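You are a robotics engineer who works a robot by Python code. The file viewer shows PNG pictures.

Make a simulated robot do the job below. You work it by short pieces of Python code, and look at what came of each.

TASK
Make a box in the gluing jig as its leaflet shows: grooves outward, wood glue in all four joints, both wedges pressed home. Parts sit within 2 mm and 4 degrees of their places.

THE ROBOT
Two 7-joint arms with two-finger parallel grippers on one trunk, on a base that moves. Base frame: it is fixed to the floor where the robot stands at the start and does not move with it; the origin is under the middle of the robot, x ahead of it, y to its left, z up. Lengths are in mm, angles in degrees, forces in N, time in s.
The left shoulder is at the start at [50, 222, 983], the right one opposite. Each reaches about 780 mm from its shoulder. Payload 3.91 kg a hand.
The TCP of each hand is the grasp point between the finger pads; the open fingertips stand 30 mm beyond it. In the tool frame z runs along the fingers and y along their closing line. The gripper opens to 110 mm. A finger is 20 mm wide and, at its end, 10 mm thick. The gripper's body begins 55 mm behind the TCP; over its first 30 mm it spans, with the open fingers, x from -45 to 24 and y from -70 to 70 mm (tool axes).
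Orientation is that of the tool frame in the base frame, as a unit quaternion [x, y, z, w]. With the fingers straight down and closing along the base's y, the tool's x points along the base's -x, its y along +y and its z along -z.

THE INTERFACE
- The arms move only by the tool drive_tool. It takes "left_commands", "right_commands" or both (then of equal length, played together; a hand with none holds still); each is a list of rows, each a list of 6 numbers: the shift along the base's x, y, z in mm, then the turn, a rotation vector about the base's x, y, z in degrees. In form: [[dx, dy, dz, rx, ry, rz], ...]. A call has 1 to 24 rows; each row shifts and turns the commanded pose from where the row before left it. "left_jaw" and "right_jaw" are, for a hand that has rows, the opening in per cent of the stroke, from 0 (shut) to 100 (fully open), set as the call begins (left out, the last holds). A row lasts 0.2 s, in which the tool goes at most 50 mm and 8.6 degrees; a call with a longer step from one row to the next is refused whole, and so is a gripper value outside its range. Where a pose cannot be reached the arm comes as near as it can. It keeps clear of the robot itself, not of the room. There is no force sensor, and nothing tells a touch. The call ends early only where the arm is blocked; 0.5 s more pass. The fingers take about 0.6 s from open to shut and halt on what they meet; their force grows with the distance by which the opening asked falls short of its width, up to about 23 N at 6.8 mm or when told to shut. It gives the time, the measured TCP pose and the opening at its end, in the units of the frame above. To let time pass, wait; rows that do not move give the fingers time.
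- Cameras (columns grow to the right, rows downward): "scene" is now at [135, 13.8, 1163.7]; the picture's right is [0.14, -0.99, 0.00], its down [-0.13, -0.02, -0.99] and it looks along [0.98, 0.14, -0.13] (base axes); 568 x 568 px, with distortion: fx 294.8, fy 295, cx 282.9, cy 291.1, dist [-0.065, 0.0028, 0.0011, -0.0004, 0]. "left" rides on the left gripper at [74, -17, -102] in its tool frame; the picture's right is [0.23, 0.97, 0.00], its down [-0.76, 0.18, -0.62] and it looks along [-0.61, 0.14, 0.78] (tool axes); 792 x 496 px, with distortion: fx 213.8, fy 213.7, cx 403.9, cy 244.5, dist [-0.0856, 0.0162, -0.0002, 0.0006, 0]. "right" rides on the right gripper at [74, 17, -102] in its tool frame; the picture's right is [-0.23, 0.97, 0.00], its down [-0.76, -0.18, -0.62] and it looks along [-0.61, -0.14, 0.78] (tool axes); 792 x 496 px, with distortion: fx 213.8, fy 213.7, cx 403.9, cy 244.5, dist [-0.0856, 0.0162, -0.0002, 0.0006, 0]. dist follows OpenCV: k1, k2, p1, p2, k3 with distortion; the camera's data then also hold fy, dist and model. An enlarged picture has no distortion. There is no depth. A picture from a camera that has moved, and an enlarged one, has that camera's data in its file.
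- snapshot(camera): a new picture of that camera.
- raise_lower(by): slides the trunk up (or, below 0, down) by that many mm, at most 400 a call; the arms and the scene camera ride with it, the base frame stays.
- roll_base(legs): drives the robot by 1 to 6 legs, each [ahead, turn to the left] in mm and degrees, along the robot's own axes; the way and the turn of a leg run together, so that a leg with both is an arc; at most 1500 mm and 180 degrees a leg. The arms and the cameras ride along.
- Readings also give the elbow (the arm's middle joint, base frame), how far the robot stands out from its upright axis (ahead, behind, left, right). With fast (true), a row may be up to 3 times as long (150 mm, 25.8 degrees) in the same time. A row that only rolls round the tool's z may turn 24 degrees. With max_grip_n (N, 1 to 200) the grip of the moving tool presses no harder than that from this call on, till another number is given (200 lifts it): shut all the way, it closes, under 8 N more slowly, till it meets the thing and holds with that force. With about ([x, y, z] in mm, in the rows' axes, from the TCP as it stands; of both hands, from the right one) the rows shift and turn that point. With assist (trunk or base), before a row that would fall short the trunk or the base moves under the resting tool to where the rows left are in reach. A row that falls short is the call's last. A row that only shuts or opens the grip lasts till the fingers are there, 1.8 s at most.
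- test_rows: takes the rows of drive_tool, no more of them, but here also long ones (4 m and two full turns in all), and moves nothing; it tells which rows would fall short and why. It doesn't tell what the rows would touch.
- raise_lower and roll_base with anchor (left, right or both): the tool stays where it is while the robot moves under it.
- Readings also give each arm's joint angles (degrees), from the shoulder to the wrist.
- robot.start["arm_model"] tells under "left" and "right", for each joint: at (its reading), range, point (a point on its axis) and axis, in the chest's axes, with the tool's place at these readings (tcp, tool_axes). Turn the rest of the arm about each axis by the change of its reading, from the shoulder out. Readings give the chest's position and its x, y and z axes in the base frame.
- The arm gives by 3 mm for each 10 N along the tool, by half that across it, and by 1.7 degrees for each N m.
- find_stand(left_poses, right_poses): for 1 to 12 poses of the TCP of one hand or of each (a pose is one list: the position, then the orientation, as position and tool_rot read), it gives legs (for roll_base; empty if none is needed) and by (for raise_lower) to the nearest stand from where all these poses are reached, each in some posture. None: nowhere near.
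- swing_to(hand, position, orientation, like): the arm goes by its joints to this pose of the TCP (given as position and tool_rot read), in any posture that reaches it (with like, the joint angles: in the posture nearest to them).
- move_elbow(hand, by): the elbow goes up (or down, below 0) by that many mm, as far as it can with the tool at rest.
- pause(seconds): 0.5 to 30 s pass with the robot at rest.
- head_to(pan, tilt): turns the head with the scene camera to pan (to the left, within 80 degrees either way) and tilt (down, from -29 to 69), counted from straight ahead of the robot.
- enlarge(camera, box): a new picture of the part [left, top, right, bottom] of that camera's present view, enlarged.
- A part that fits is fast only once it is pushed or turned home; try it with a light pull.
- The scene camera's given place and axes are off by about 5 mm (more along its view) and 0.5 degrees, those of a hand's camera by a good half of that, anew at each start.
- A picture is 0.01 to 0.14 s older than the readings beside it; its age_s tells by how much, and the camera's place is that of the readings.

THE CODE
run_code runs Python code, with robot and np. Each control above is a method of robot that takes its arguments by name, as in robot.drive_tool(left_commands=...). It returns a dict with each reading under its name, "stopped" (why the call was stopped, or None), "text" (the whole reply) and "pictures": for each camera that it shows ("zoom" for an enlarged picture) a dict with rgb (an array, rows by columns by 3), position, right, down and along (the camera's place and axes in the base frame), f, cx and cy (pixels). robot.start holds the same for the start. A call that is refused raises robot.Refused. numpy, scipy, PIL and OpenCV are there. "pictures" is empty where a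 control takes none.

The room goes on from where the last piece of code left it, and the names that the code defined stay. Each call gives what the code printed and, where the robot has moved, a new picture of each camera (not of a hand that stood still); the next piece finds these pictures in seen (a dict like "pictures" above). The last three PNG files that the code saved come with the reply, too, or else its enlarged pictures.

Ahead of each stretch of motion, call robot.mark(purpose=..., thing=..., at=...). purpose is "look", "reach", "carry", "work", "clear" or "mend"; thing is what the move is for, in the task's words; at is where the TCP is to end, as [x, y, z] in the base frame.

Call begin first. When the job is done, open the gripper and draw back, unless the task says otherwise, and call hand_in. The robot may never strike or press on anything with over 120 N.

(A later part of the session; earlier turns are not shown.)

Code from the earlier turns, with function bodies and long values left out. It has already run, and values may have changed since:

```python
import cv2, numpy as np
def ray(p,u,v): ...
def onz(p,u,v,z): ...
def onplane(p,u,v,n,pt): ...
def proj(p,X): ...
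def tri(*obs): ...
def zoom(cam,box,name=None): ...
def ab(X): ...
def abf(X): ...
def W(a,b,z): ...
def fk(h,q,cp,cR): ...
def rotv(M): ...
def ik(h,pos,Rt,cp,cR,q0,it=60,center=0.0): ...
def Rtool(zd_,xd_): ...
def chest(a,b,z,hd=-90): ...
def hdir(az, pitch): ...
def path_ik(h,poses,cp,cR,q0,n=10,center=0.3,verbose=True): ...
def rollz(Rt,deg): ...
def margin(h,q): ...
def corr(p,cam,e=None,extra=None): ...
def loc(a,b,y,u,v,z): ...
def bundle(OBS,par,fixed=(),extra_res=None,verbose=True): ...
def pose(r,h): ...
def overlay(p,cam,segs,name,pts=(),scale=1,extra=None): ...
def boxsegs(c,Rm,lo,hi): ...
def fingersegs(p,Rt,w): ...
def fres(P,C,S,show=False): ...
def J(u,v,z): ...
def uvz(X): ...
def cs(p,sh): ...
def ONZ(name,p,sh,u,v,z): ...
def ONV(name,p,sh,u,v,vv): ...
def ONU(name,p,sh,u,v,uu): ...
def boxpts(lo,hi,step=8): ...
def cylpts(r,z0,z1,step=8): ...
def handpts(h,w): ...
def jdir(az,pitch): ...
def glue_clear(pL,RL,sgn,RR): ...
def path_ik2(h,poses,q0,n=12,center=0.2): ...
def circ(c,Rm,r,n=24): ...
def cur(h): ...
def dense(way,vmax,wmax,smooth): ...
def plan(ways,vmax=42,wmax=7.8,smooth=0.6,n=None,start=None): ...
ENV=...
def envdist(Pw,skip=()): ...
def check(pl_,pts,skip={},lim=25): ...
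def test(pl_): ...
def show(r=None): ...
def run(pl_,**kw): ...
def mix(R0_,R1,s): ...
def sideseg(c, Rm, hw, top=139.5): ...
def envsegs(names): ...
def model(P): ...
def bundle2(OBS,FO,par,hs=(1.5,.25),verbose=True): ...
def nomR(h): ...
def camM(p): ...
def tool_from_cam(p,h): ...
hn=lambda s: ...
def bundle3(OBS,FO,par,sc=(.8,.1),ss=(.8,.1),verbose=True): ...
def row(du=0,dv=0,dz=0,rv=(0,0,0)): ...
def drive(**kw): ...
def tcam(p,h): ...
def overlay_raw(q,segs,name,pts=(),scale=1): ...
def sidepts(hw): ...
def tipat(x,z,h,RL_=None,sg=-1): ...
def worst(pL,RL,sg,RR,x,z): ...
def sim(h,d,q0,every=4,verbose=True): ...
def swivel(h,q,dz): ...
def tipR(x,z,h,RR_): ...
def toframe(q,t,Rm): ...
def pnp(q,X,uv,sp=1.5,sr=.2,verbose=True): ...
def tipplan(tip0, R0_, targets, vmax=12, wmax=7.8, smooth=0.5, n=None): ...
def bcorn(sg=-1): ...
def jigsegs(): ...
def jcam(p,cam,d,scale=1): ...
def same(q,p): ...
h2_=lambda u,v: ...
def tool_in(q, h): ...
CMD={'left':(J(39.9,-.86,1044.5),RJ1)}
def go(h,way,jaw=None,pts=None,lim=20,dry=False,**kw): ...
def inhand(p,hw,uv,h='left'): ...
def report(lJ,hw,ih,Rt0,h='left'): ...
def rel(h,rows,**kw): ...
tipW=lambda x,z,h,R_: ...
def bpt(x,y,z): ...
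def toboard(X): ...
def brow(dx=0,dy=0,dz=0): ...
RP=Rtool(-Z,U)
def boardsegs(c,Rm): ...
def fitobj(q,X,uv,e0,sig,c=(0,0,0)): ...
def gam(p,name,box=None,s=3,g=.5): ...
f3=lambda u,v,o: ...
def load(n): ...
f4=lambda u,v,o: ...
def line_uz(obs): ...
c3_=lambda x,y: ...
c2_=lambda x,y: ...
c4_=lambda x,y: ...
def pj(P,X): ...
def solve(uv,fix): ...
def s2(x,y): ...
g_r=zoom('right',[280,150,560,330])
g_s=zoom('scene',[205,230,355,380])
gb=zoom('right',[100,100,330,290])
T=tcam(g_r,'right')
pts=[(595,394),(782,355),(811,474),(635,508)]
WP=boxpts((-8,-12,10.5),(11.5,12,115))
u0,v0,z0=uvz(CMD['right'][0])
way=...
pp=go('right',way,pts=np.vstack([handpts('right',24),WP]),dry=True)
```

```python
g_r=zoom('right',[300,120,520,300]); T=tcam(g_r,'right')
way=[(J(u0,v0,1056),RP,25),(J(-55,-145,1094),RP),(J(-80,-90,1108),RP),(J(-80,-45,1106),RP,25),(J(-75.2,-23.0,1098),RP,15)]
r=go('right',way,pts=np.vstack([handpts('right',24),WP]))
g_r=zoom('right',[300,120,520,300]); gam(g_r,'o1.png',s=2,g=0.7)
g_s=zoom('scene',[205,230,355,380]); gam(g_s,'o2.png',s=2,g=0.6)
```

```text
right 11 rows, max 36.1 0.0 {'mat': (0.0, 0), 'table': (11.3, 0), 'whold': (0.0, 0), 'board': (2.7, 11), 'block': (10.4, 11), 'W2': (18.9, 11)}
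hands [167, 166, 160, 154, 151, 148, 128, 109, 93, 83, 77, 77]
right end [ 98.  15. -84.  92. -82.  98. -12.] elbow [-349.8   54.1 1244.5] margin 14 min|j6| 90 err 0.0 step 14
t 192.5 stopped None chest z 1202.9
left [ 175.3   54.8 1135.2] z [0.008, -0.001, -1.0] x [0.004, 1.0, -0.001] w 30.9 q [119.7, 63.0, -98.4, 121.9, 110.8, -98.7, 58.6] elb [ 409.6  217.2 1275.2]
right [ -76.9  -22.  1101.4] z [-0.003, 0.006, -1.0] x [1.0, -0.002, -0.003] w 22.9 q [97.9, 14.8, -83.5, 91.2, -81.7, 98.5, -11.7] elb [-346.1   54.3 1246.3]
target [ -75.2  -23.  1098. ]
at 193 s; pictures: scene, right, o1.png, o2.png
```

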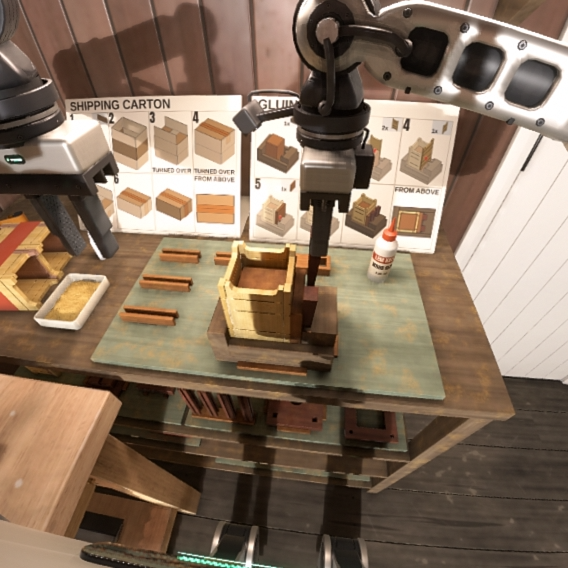

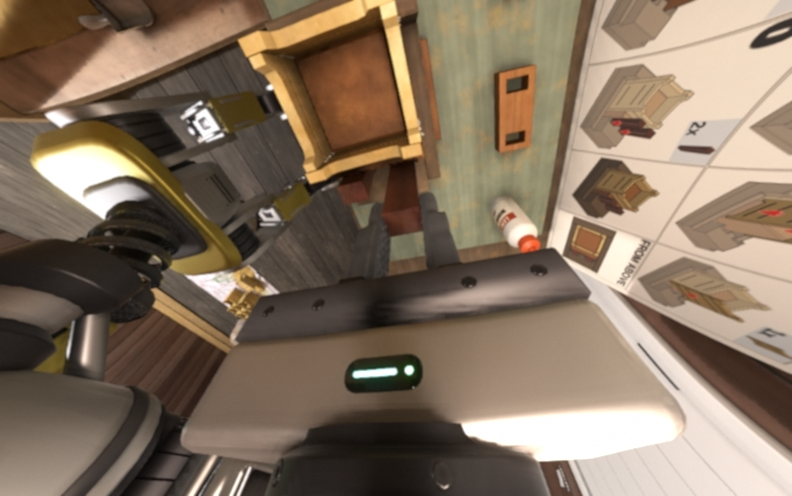

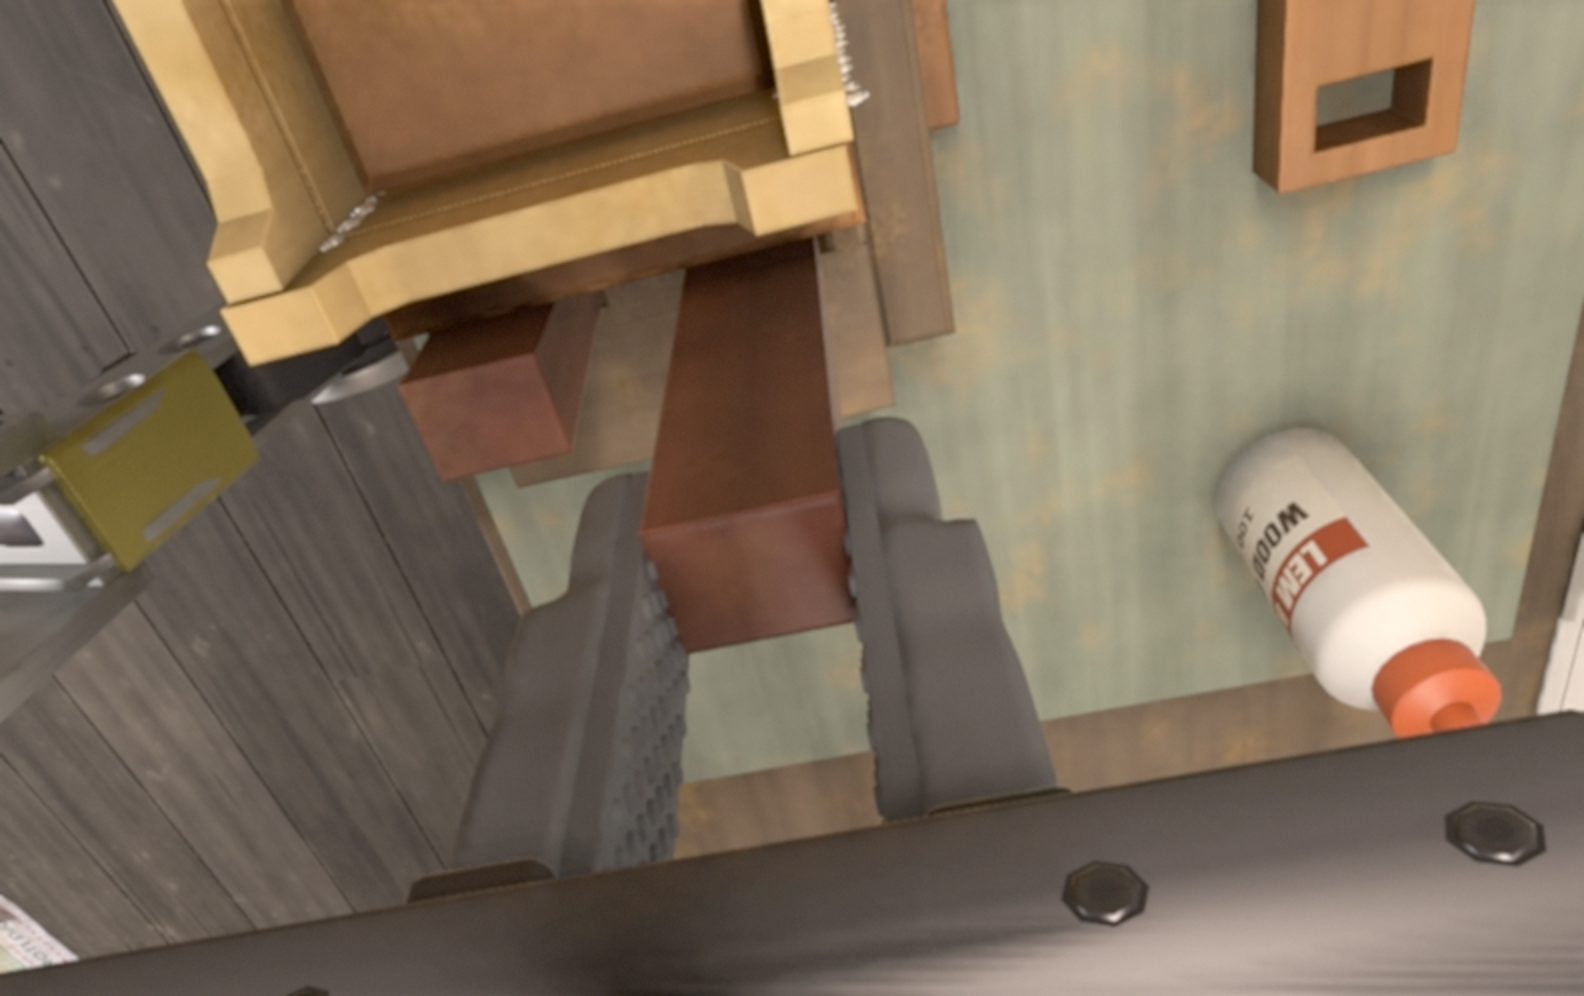

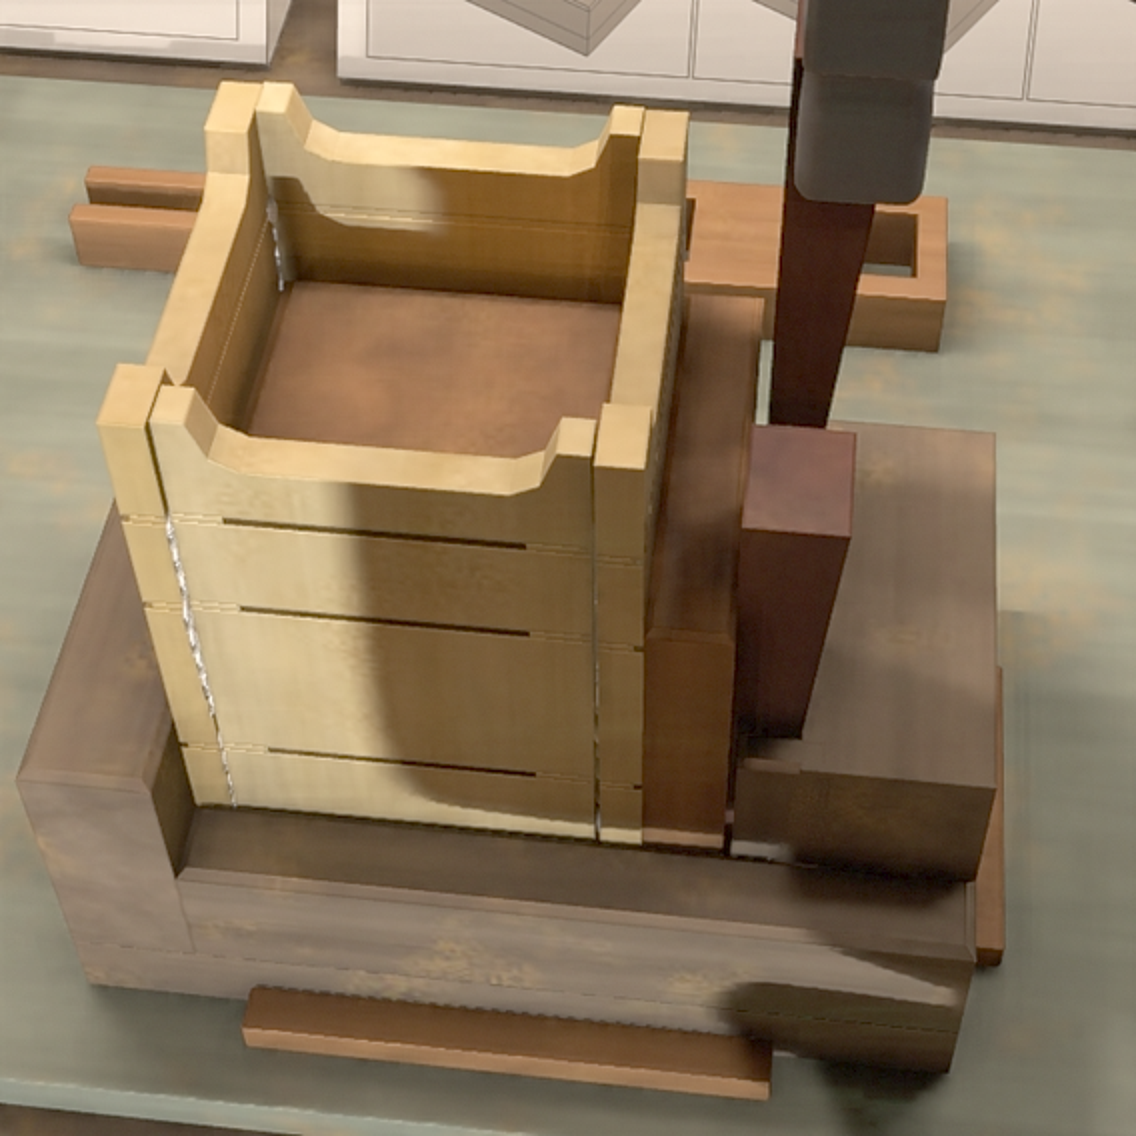

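```python
SJ=jcam(g_s,'scene',{'wOF':(18,778),'kOF':(995,788),'kOB':(995,434),'W1OF':(97,424),'W2OF':(644,469),'W1OB':(221,83)},2)
RJ=jcam(g_r,'right',{'W2OF':(248,366),'W2IF':(221,310),'W2OB':(857,208),'W2IB':(848,146),'kOB':(894,404)},2)
tp,tR=tool_in(RJ,'right'); print('tcp',np.round(tp,2))
T=tcam(g_r,'right')
for zt in (10,11):
    X=np.array([onplane(T,*s2(*p),[0,0,1],[0,0,zt]) for p in [(640,533),(841,490),(855,620),(688,654)]]); print(zt,np.round(X[:,:2],1).tolist())
e=[np.round(onplane(SJ,*s2(*p),[0,1,0],[0,-11,0]),1).tolist() for p in [(769,424),(827,427),(785,200),(875,205)]]; print('scene edges',e)
print('board edge',np.round(onplane(SJ,*s2(760,345),[0,0,1],[0,0,1005]),1), np.round(onplane(SJ,*s2(756,420),[0,0,1],[0,0,1005]),1))
print('low edge in jig',[np.round(onplane(RJ,*s2(*p),[1,0,0],[e[0][0],0,0]),1).tolist() for p in [(686,270),(813,240)]])
print('slot corners',[np.round(onplane(RJ,*s2(*p),[0,0,1],[0,0,971.5]),1).tolist() for p in [(835,250),(607,305)]])
print('wedgeF top',[np.round(onplane(RJ,*s2(*p),[0,0,1],[0,0,1028.3]),1).tolist() for p in [(400,385),(535,351),(570,450),(444,482)]])
```

```text
pnp [-0.28 -0.34  0.38  0.03 -0.    0.1 ] res 1.8
pnp [ 2.   -1.   -0.44 -0.02  0.   -0.13] res 1.5
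tcp [ -75.72  -23.39 1098.86]
10 [[12.0, -12.4], [12.1, 12.0], [-6.3, 10.3], [-6.6, -11.6]]
11 [[11.4, -12.6], [11.5, 11.9], [-7.0, 10.2], [-7.3, -11.9]]
scene edges [[-63.2, -11.0, 1004.4], [-74.2, -11.0, 1004.8], [-63.2, -11.0, 1060.7], [-78.5, -11.0, 1061.0]]
board edge [ -60.1  -31.4 1005. ] [ -60.7  -11.2 1005. ]
low edge in jig [[-63.2, -11.8, 997.1], [-63.2, -35.4, 997.8]]
slot corners [[-74.2, -38.5, 971.5], [-74.0, 9.8, 971.5]]
wedgeF top [[-60.7, 34.9, 1028.3], [-60.4, 11.1, 1028.3], [-78.4, 11.5, 1028.3], [-79.0, 35.0, 1028.3]]
at 193 s; pictures: none, as the robot has not moved
```

```python
r=rel('right',[row(2.0,-0.7,-4),row(0,0,-10),row(0.5,0,-15),row(0,0,-15),row(0,0,-11),row(0,0,-6),row(0,0,-5),row(0,0,-4.5),row(0,0,0)]); show()
print(np.round(uvz(CMD['right'][0]),1))
g_r=zoom('right',[230,110,520,320]); gam(g_r,'o1.png',s=2,g=0.7)
g_s=zoom('scene',[205,230,355,380]); gam(g_s,'o2.png',s=2,g=0.6)
g_l=zoom('left',[130,110,310,250]); gam(g_l,'o3.png',s=2,g=0.5)
```

```text
t 194.4 stopped None chest z 1204.1
left [ 172.4   55.6 1135.1] z [0.007, -0.002, -1.0] x [0.004, 1.0, -0.002] w 30.9 q [119.7, 63.0, -98.4, 121.9, 110.8, -98.6, 58.6] elb [ 409.6  217.2 1275.2]
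right [ -73.7  -24.  1037.6] z [-0.006, 0.001, -1.0] x [1.0, -0.004, -0.006] w 22.9 q [92.0, 14.9, -87.9, 92.7, -87.9, 92.8, -11.2] elb [-350.8   52.7 1213.5]
[ -72.7  -23.7 1027.5]
at 194 s; pictures: scene, right, o1.png, o2.png, o3.png
```

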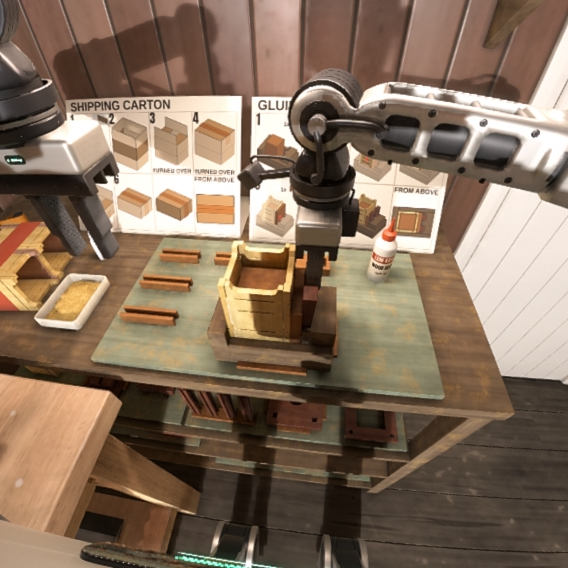

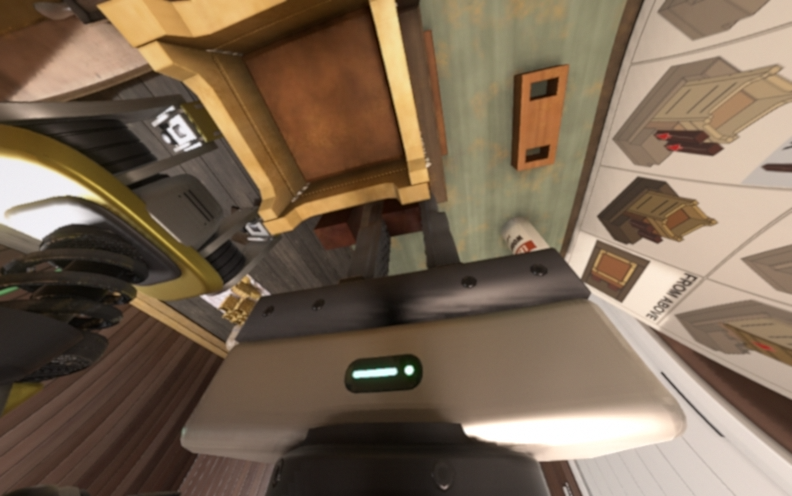

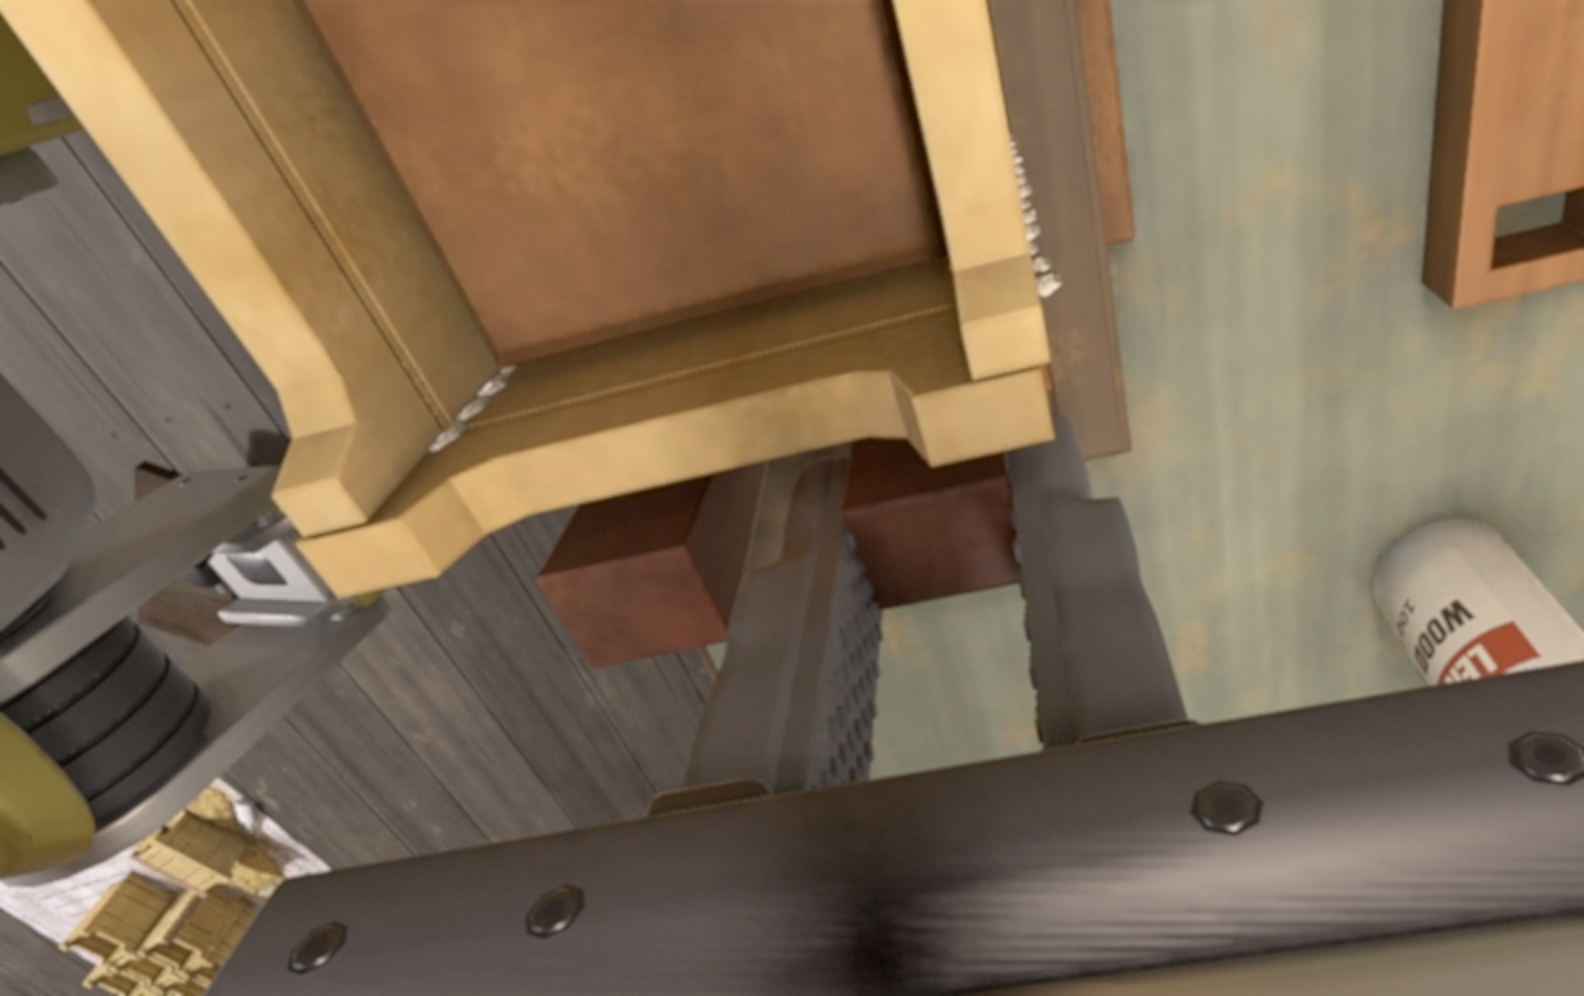

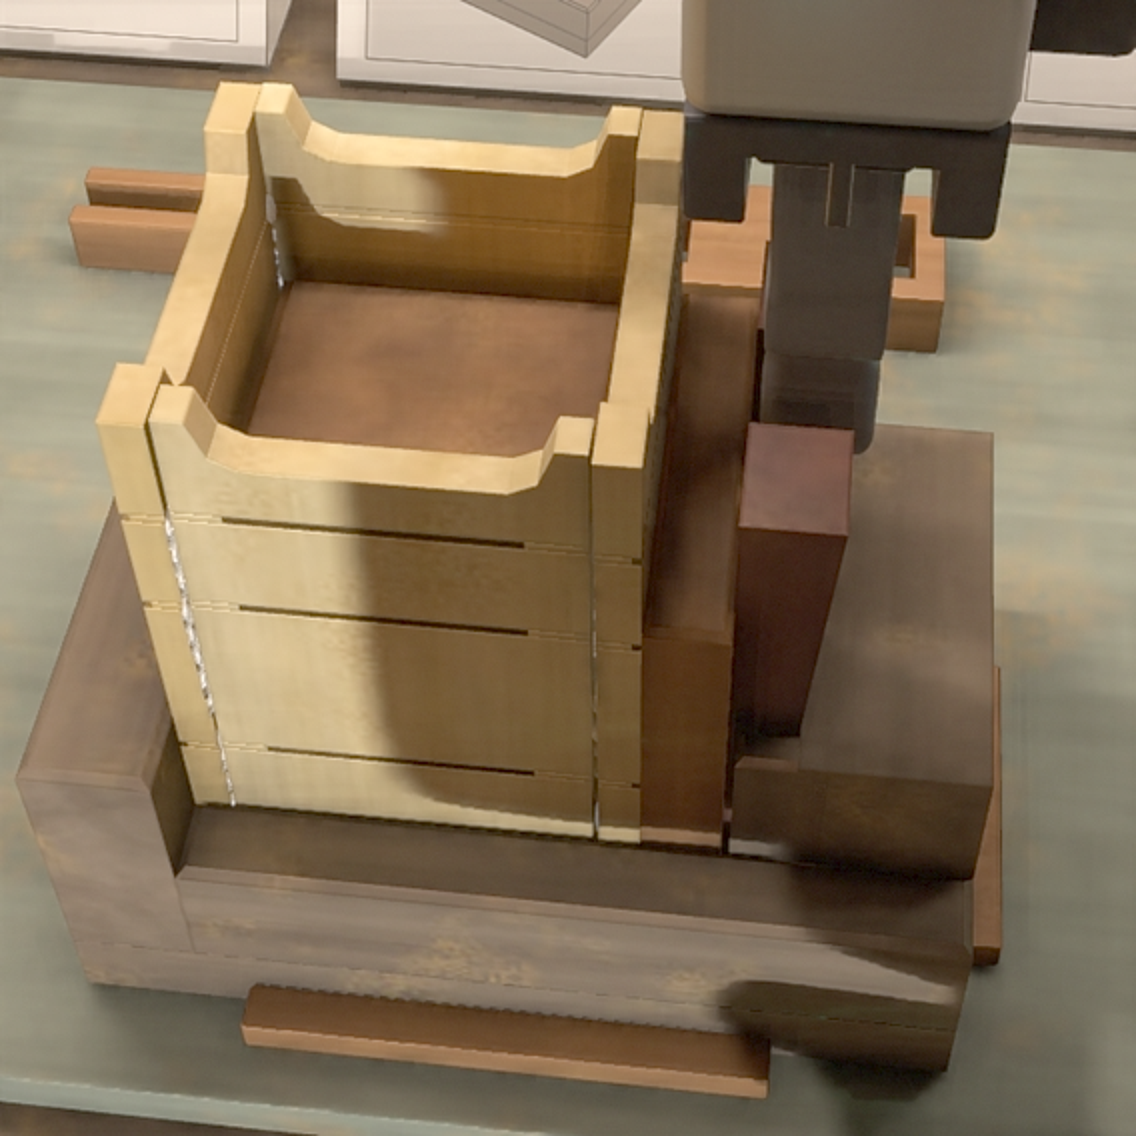

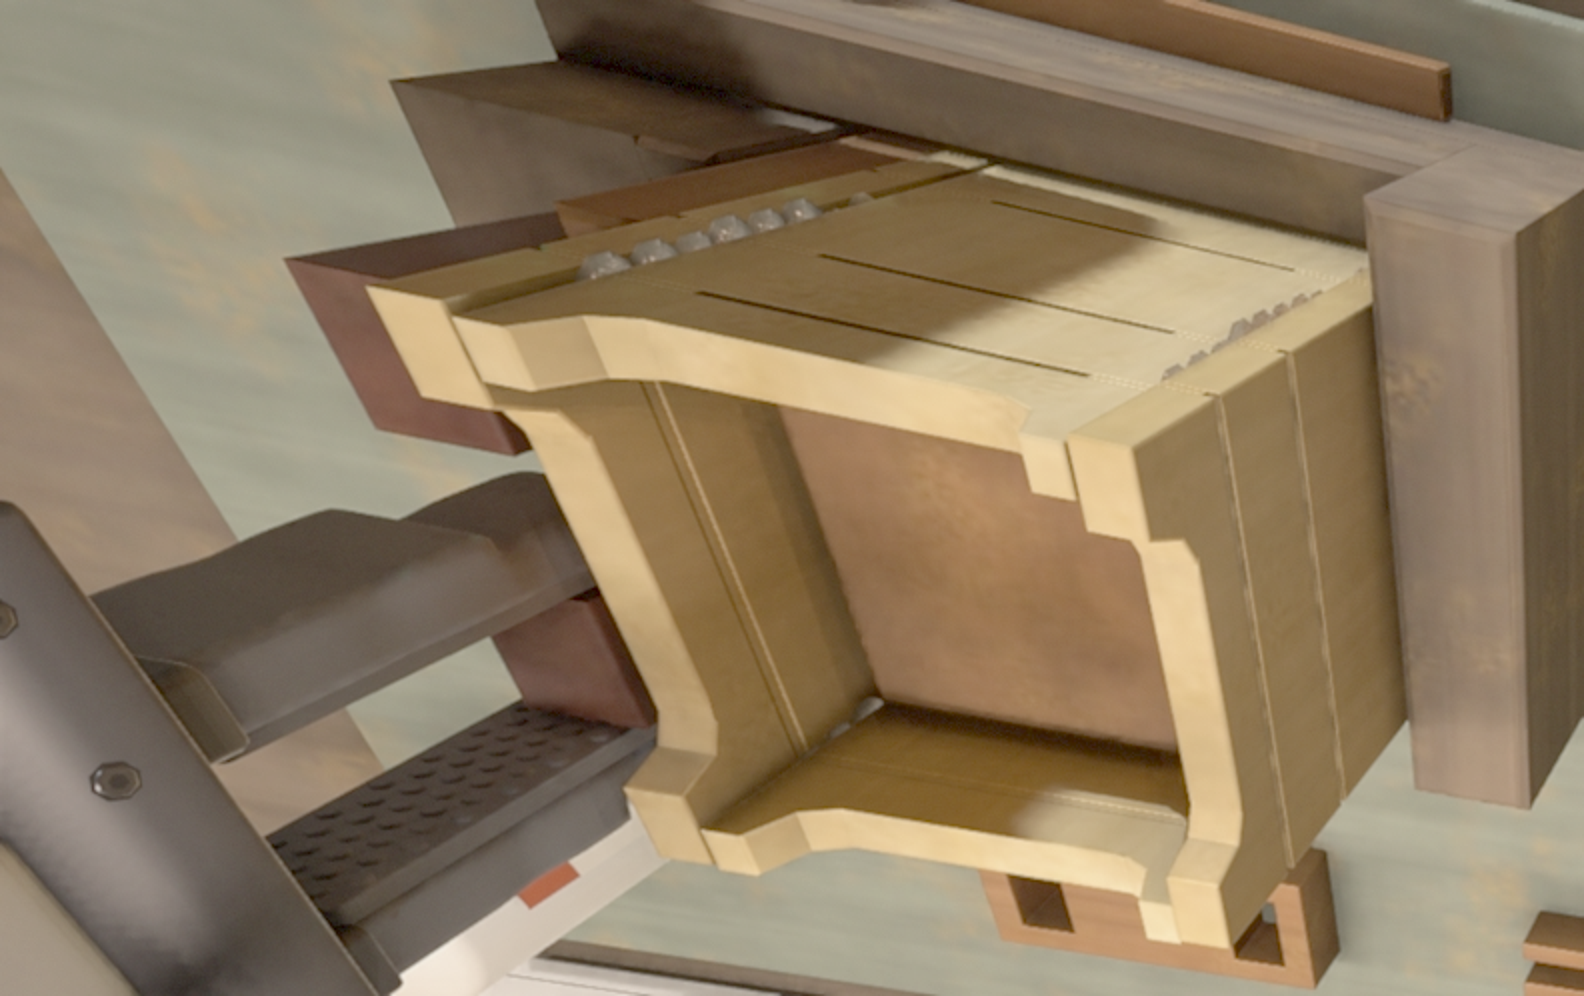

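```python
RJ=jcam(g_r,'right',{'W2OF':(335,599),'W2IF':(296,541),'W2OB':(1053,439),'W2IB':(1045,367)},2)
LJ=jcam(g_l,'left',{'W2OF':(365,286),'W1OF':(1135,447),'kOF':(389,80),'W1IF':(1067,434),'W2IF':(444,301),'W2OB':(667,858),'W1OB':(1228,948),'wOB':(1531,807)},2)
print('F inner back',tri((RJ,*s2(686,544)),(LJ,*s2(515,455))))
print('F outer front',tri((RJ,*s2(592,667)),(LJ,*s2(285,259))))
print('B inner back',tri((RJ,*s2(1009,475)),(LJ,*s2(646,727))))
print('B outer back',tri((RJ,*s2(1020,581)),(LJ,*s2(527,705))))
print('tcp',np.round(tool_in(RJ,'right')[0],1),np.round(uvz(CMD['right'][0]),1))
robot.mark(purpose='work',thing='second wedge',at=np.round(J(-73,-24,1038)).tolist())
r=rel('right',[row(0,0,5),row(0,0,4),row(0,0,2.5),row(0,0,0)]); show()
g_r3=zoom('right',[230,110,520,320]); gam(g_r3,'o1.png',s=2,g=0.7)
g_l3=zoom('left',[130,110,310,250]); gam(g_l3,'o3.png',s=2,g=0.5)
```

```text
pnp [ 1.07 -1.37 -0.   -0.02 -0.01 -0.05] res 1.4
pnp [-0.34 -0.61 -0.43  0.03  0.05 -0.01] res 3.0
F inner back (array([ -61.13,   11.55, 1027.42]), [0.2, 0.2])
F outer front (array([ -79.01,   35.39, 1027.89]), [0.1, 0.1])
B inner back (array([ -61.41,  -36.53, 1027.27]), [0.3, 0.3])
B outer back (array([ -78.12,  -34.94, 1028.78]), [0.1, 0.1])
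tcp [ -73.2  -24.5 1036.6] [ -72.7  -23.7 1027.5]
t 195.3 stopped None chest z 1203.3
left [ 174.5   54.8 1136. ] z [0.008, -0.001, -1.0] x [0.004, 1.0, -0.001] w 30.9 q [119.7, 63.0, -98.3, 121.8, 110.9, -98.7, 58.6] elb [ 409.6  217.2 1275.2]
right [ -73.4  -24.2 1037.9] z [-0.006, 0.003, -1.0] x [1.0, -0.004, -0.006] w 22.9 q [92.2, 14.9, -87.9, 92.9, -87.7, 93.0, -11.0] elb [-348.3   51.4 1214.9]
at 195 s; pictures: scene, o1.png, o3.png
```

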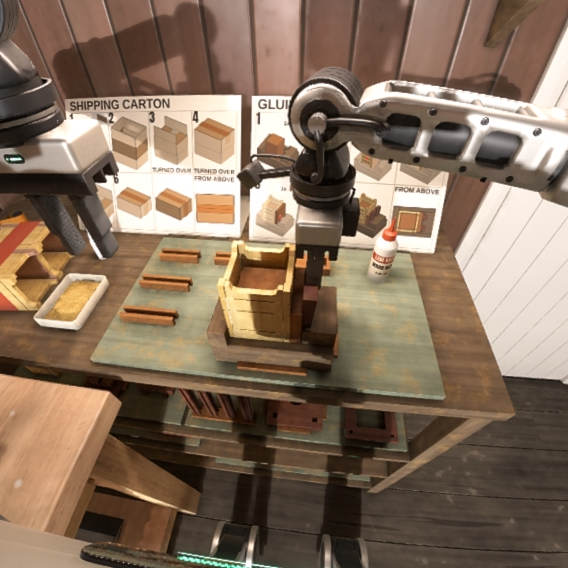

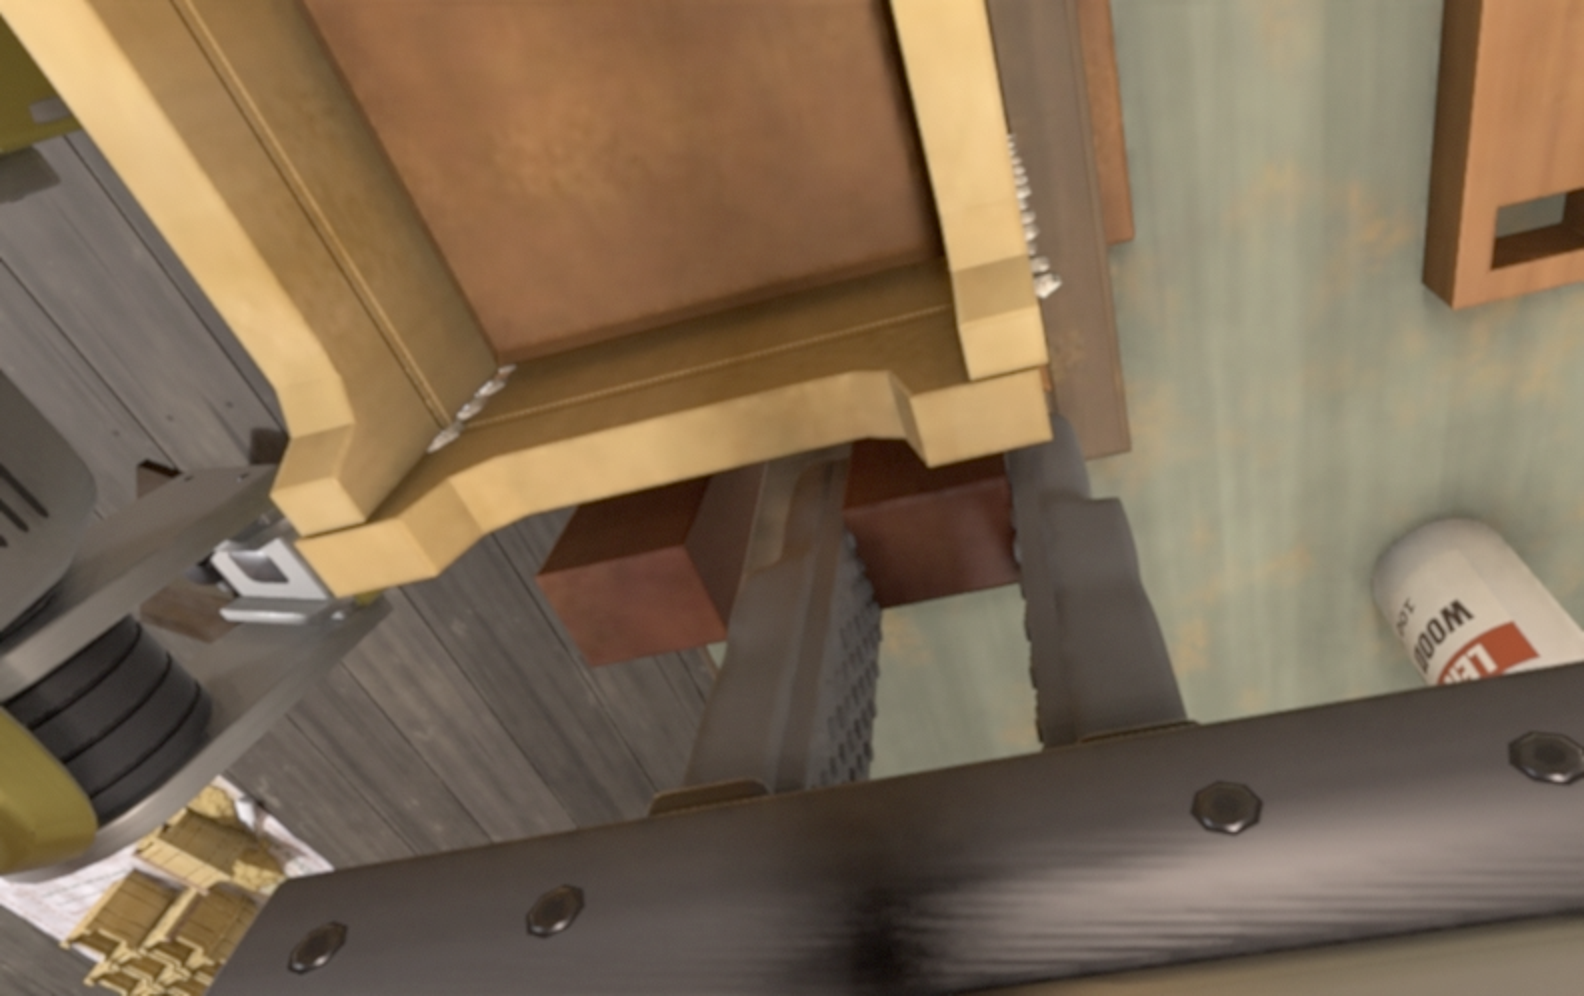

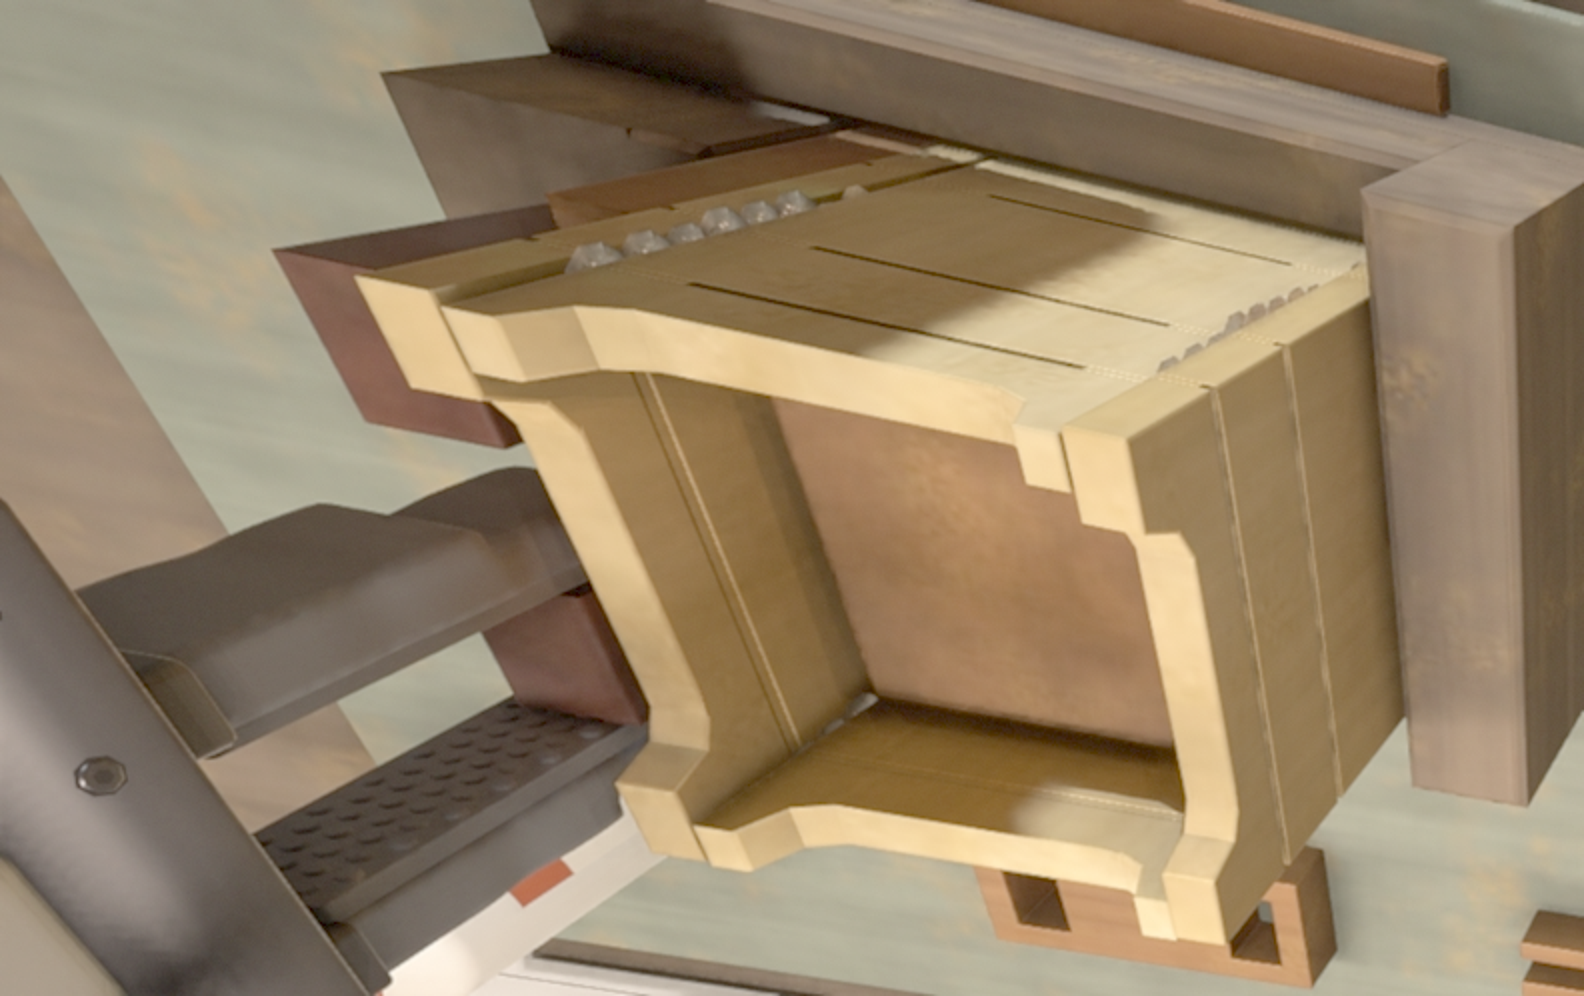

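```python
robot.mark(purpose='clear',thing='second wedge',at=np.round(J(-170,45,1135)).tolist())
r=rel('right',[row(0,0,-2)],right_jaw=31); show()
ENV['wedgeB']=([-79,-36.5,924],[-60.5,-12,1028.5])
way=[(J(-74,-23.7,1085),RP,25),(J(-110,-5,1120),RP),(J(-170,45,1135),RP)]
r=go('right',way,pts=handpts('right',34))
g_s=zoom('scene',[205,230,355,380]); gam(g_s,'o2.png',s=2,g=0.6)
g_l=zoom('left',[130,110,310,250]); gam(g_l,'o3.png',s=2,g=0.5)
```

```text
t 196.1 stopped None chest z 1203.1
left [ 174.6   55.3 1135.9] z [0.008, -0.001, -1.0] x [0.004, 1.0, -0.001] w 30.9 q [119.7, 63.0, -98.4, 121.9, 110.8, -98.7, 58.6] elb [ 409.6  217.2 1275.2]
right [ -73.7  -23.3 1039.6] z [0.0, 0.002, -1.0] x [1.0, -0.002, 0.0] w 34.1 q [92.1, 15.2, -87.6, 93.1, -87.6, 92.8, -11.2] elb [-349.8   51.2 1213.5]
right 8 rows, max 37.9 0.0 {'W2': (16.9, 0), 'board': (1.8, 0), 'wedgeF': (8.4, 0), 'wedgeB': (4.2, 0)}
hands [88, 86, 80, 78, 88, 110, 138, 157, 160]
right end [101.  35. -77. 115. -73. 103.  -6.] elbow [-445.9   92.5 1255.4] margin 12 min|j6| 93 err 0.0 step 8
t 198.1 stopped None chest z 1203.2
left [ 174.7   55.2 1135.9] z [0.006, -0.001, -1.0] x [0.004, 1.0, -0.001] w 30.9 q [119.7, 63.1, -98.4, 121.9, 110.8, -98.6, 58.6] elb [ 409.6  217.2 1275.2]
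right [-168.7   44.5 1136.9] z [0.002, 0.004, -1.0] x [1.0, -0.002, 0.002] w 34.1 q [104.7, 34.9, -81.5, 115.0, -71.5, 99.8, -6.6] elb [-447.    95.7 1272.1]
target [-170.   45. 1135.]
at 198 s; pictures: scene, right, o2.png, o3.png
```

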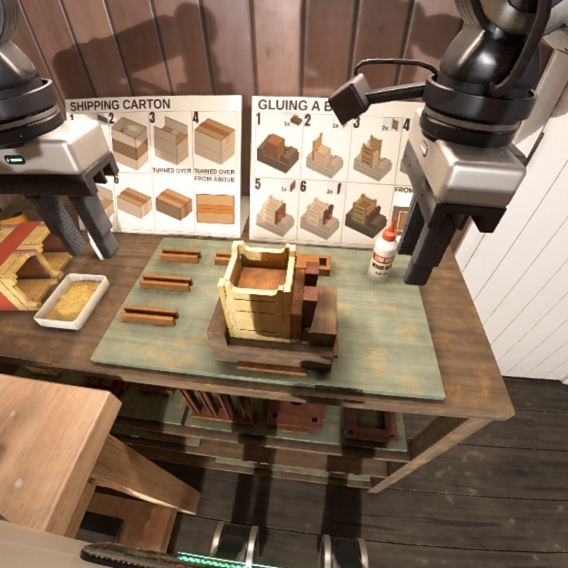

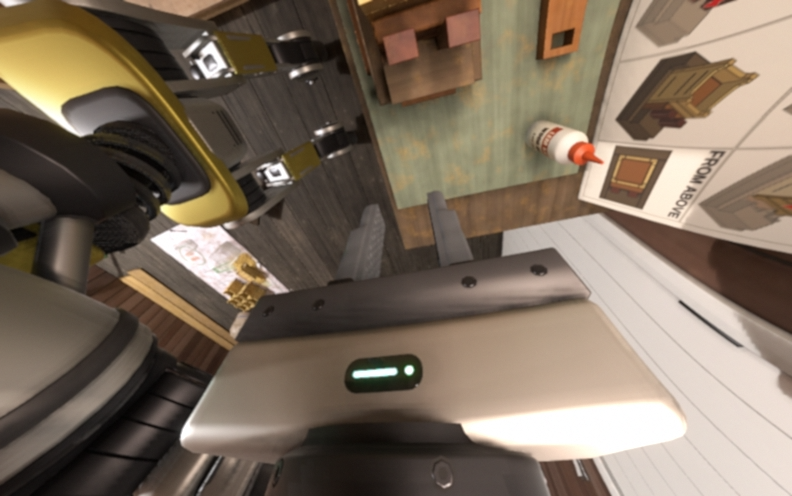

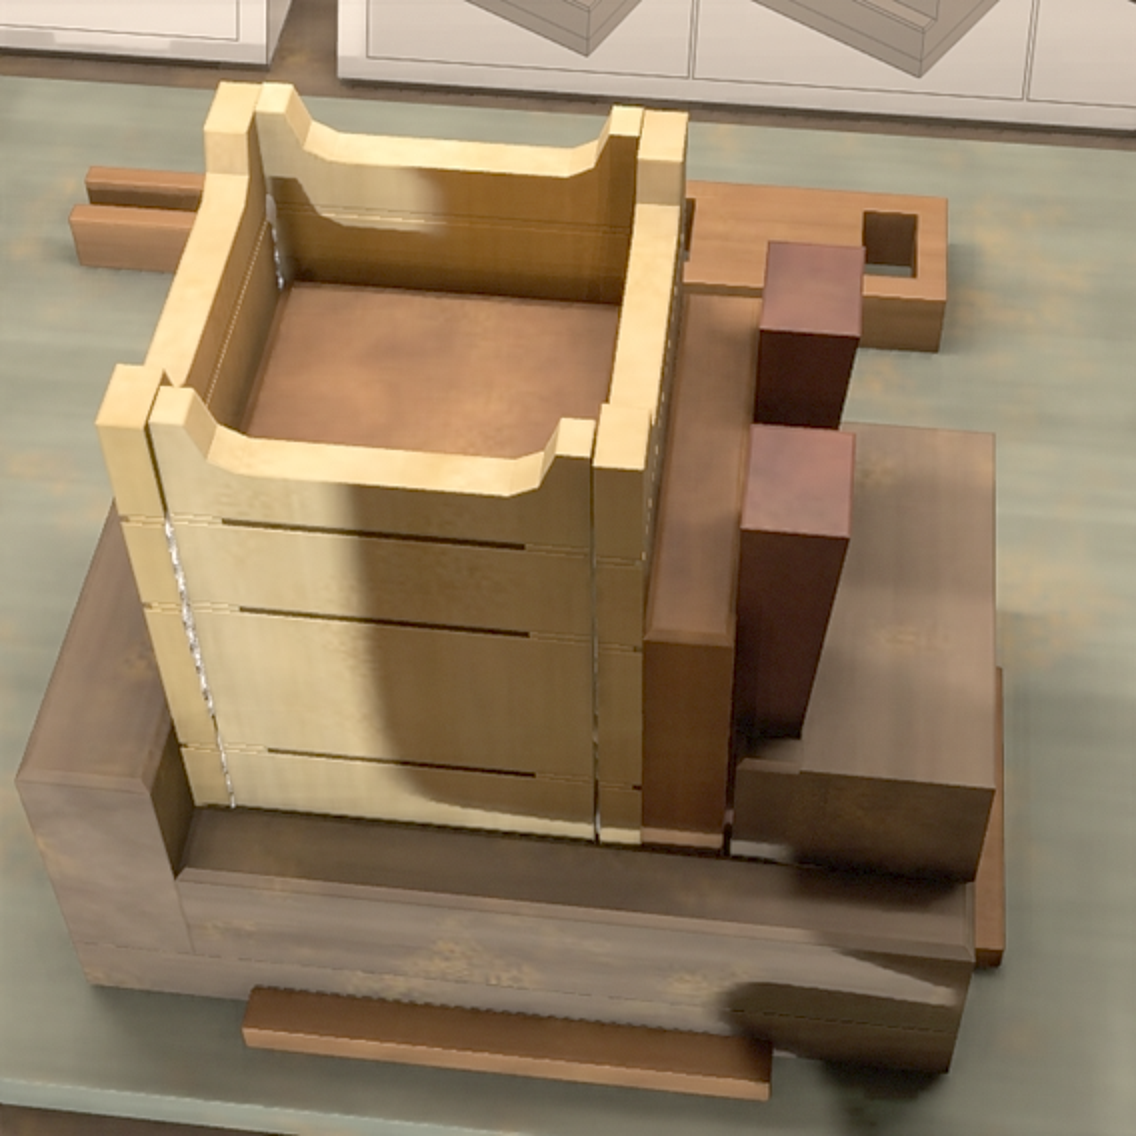

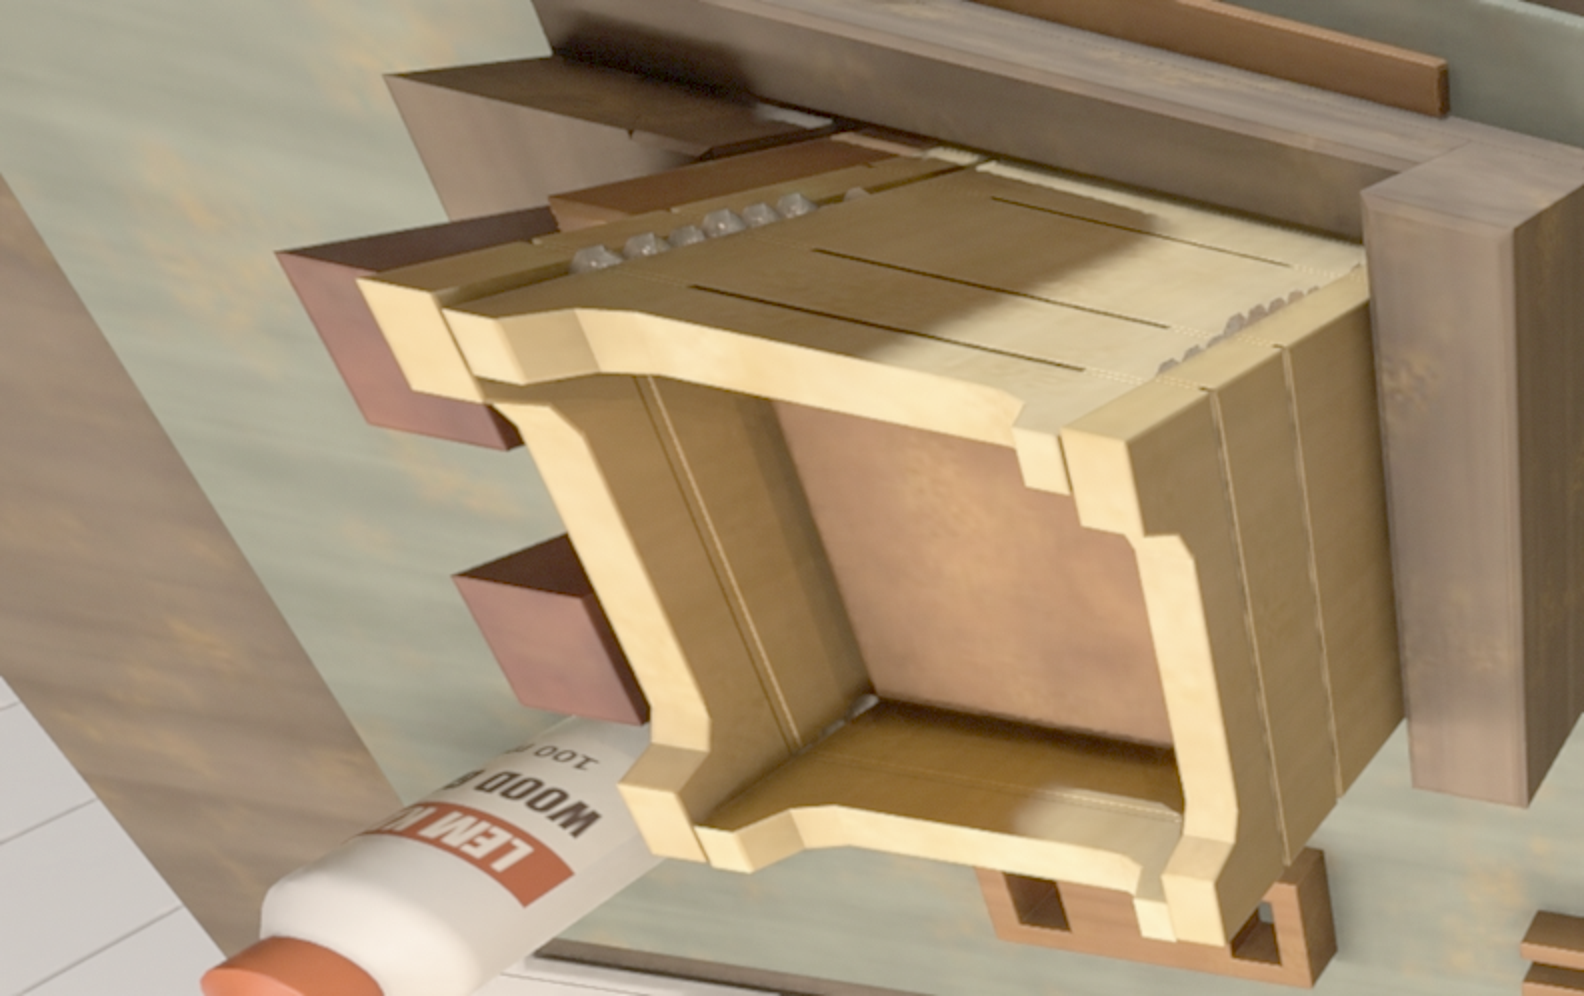

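```python
SJ=jcam(g_s,'scene',{'wOF':(17,778),'kOF':(995,788),'kOB':(995,434),'bFR':(948,1071),'bFL':(89,983)},2)
LJ=jcam(g_l,'left',{'kOF':(384,75),'wOB':(1527,805),'wIB':(1412,785)},2)
obs={'W1 outer front (44,44,1051.5)':((97,425),(1128,441)),'W1 outer back (44,-44)':((220,83),(1223,946)),'W2 outer front (-44,44)':((643,470),(355,278)),'W2 outer back (-44,-44)':((688,113),(657,856)),
'NF left (36,44)':((151,421),(1058,434)),'NF right (-36,44)':((592,458),(441,307)),'NB left (36,-44)':((263,84),(1176,940)),'NB right (-36,-44)':((644,108),(709,864)),
'board (-60,44,1005)':((733,646),(549,197)),'wedgeF outer front (-78,36,1027.8)':((850,537),(274,252)),'wedgeF inner back (-60,12)':((752,425),(508,451)),'wedgeB outer front (-78,-12)':((860,336),(451,575)),'wedgeB inner back (-60,-36)':((768,242),(641,725))}
for k,(a,b) in obs.items():
    X,e=tri((SJ,*s2(*a)),(LJ,*s2(*b))); print(k,np.round(X,1),e)
g_r=zoom('right',[330,0,620,190]); gam(g_r,'o1.png',s=2,g=0.7)
r=robot.snapshot(camera='scene'); gam(r['pictures']['scene'],'o2.png',s=2,g=0.9)
```

```text
pnp [-0.19 -0.2   0.38 -0.03  0.06  0.09] res 1.3
pnp [-0.06 -0.25  0.46  0.   -0.   -0.  ] res 0.6
W1 outer front (44,44,1051.5) [  44.7   44.7 1051.1] [0.2, 0.2]
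W1 outer back (44,-44) [  44.5  -42.5 1052.7] [0.5, 0.5]
W2 outer front (-44,44) [ -44.4   45.6 1052. ] [0.3, 0.3]
W2 outer back (-44,-44) [ -43.6  -43.3 1052.2] [0.3, 0.3]
NF left (36,44) [  36.    43.7 1051.7] [0.0, 0.0]
NF right (-36,44) [ -36.    43.9 1051.8] [0.2, 0.2]
NB left (36,-44) [  36.5  -43.4 1052.4] [0.4, 0.4]
NB right (-36,-44) [ -35.5  -42.9 1052.9] [0.1, 0.1]
board (-60,44,1005) [ -60.2   43.2 1005.2] [0.1, 0.1]
wedgeF outer front (-78,36,1027.8) [ -78.4   36.2 1028.9] [0.2, 0.2]
wedgeF inner back (-60,12) [ -60.3   12.2 1028.6] [0.1, 0.1]
wedgeB outer front (-78,-12) [ -78.3  -11.8 1028.9] [0.1, 0.1]
wedgeB inner back (-60,-36) [ -60.1  -35.4 1028.9] [0.2, 0.2]
at 198 s; pictures: o1.png, o2.png
```

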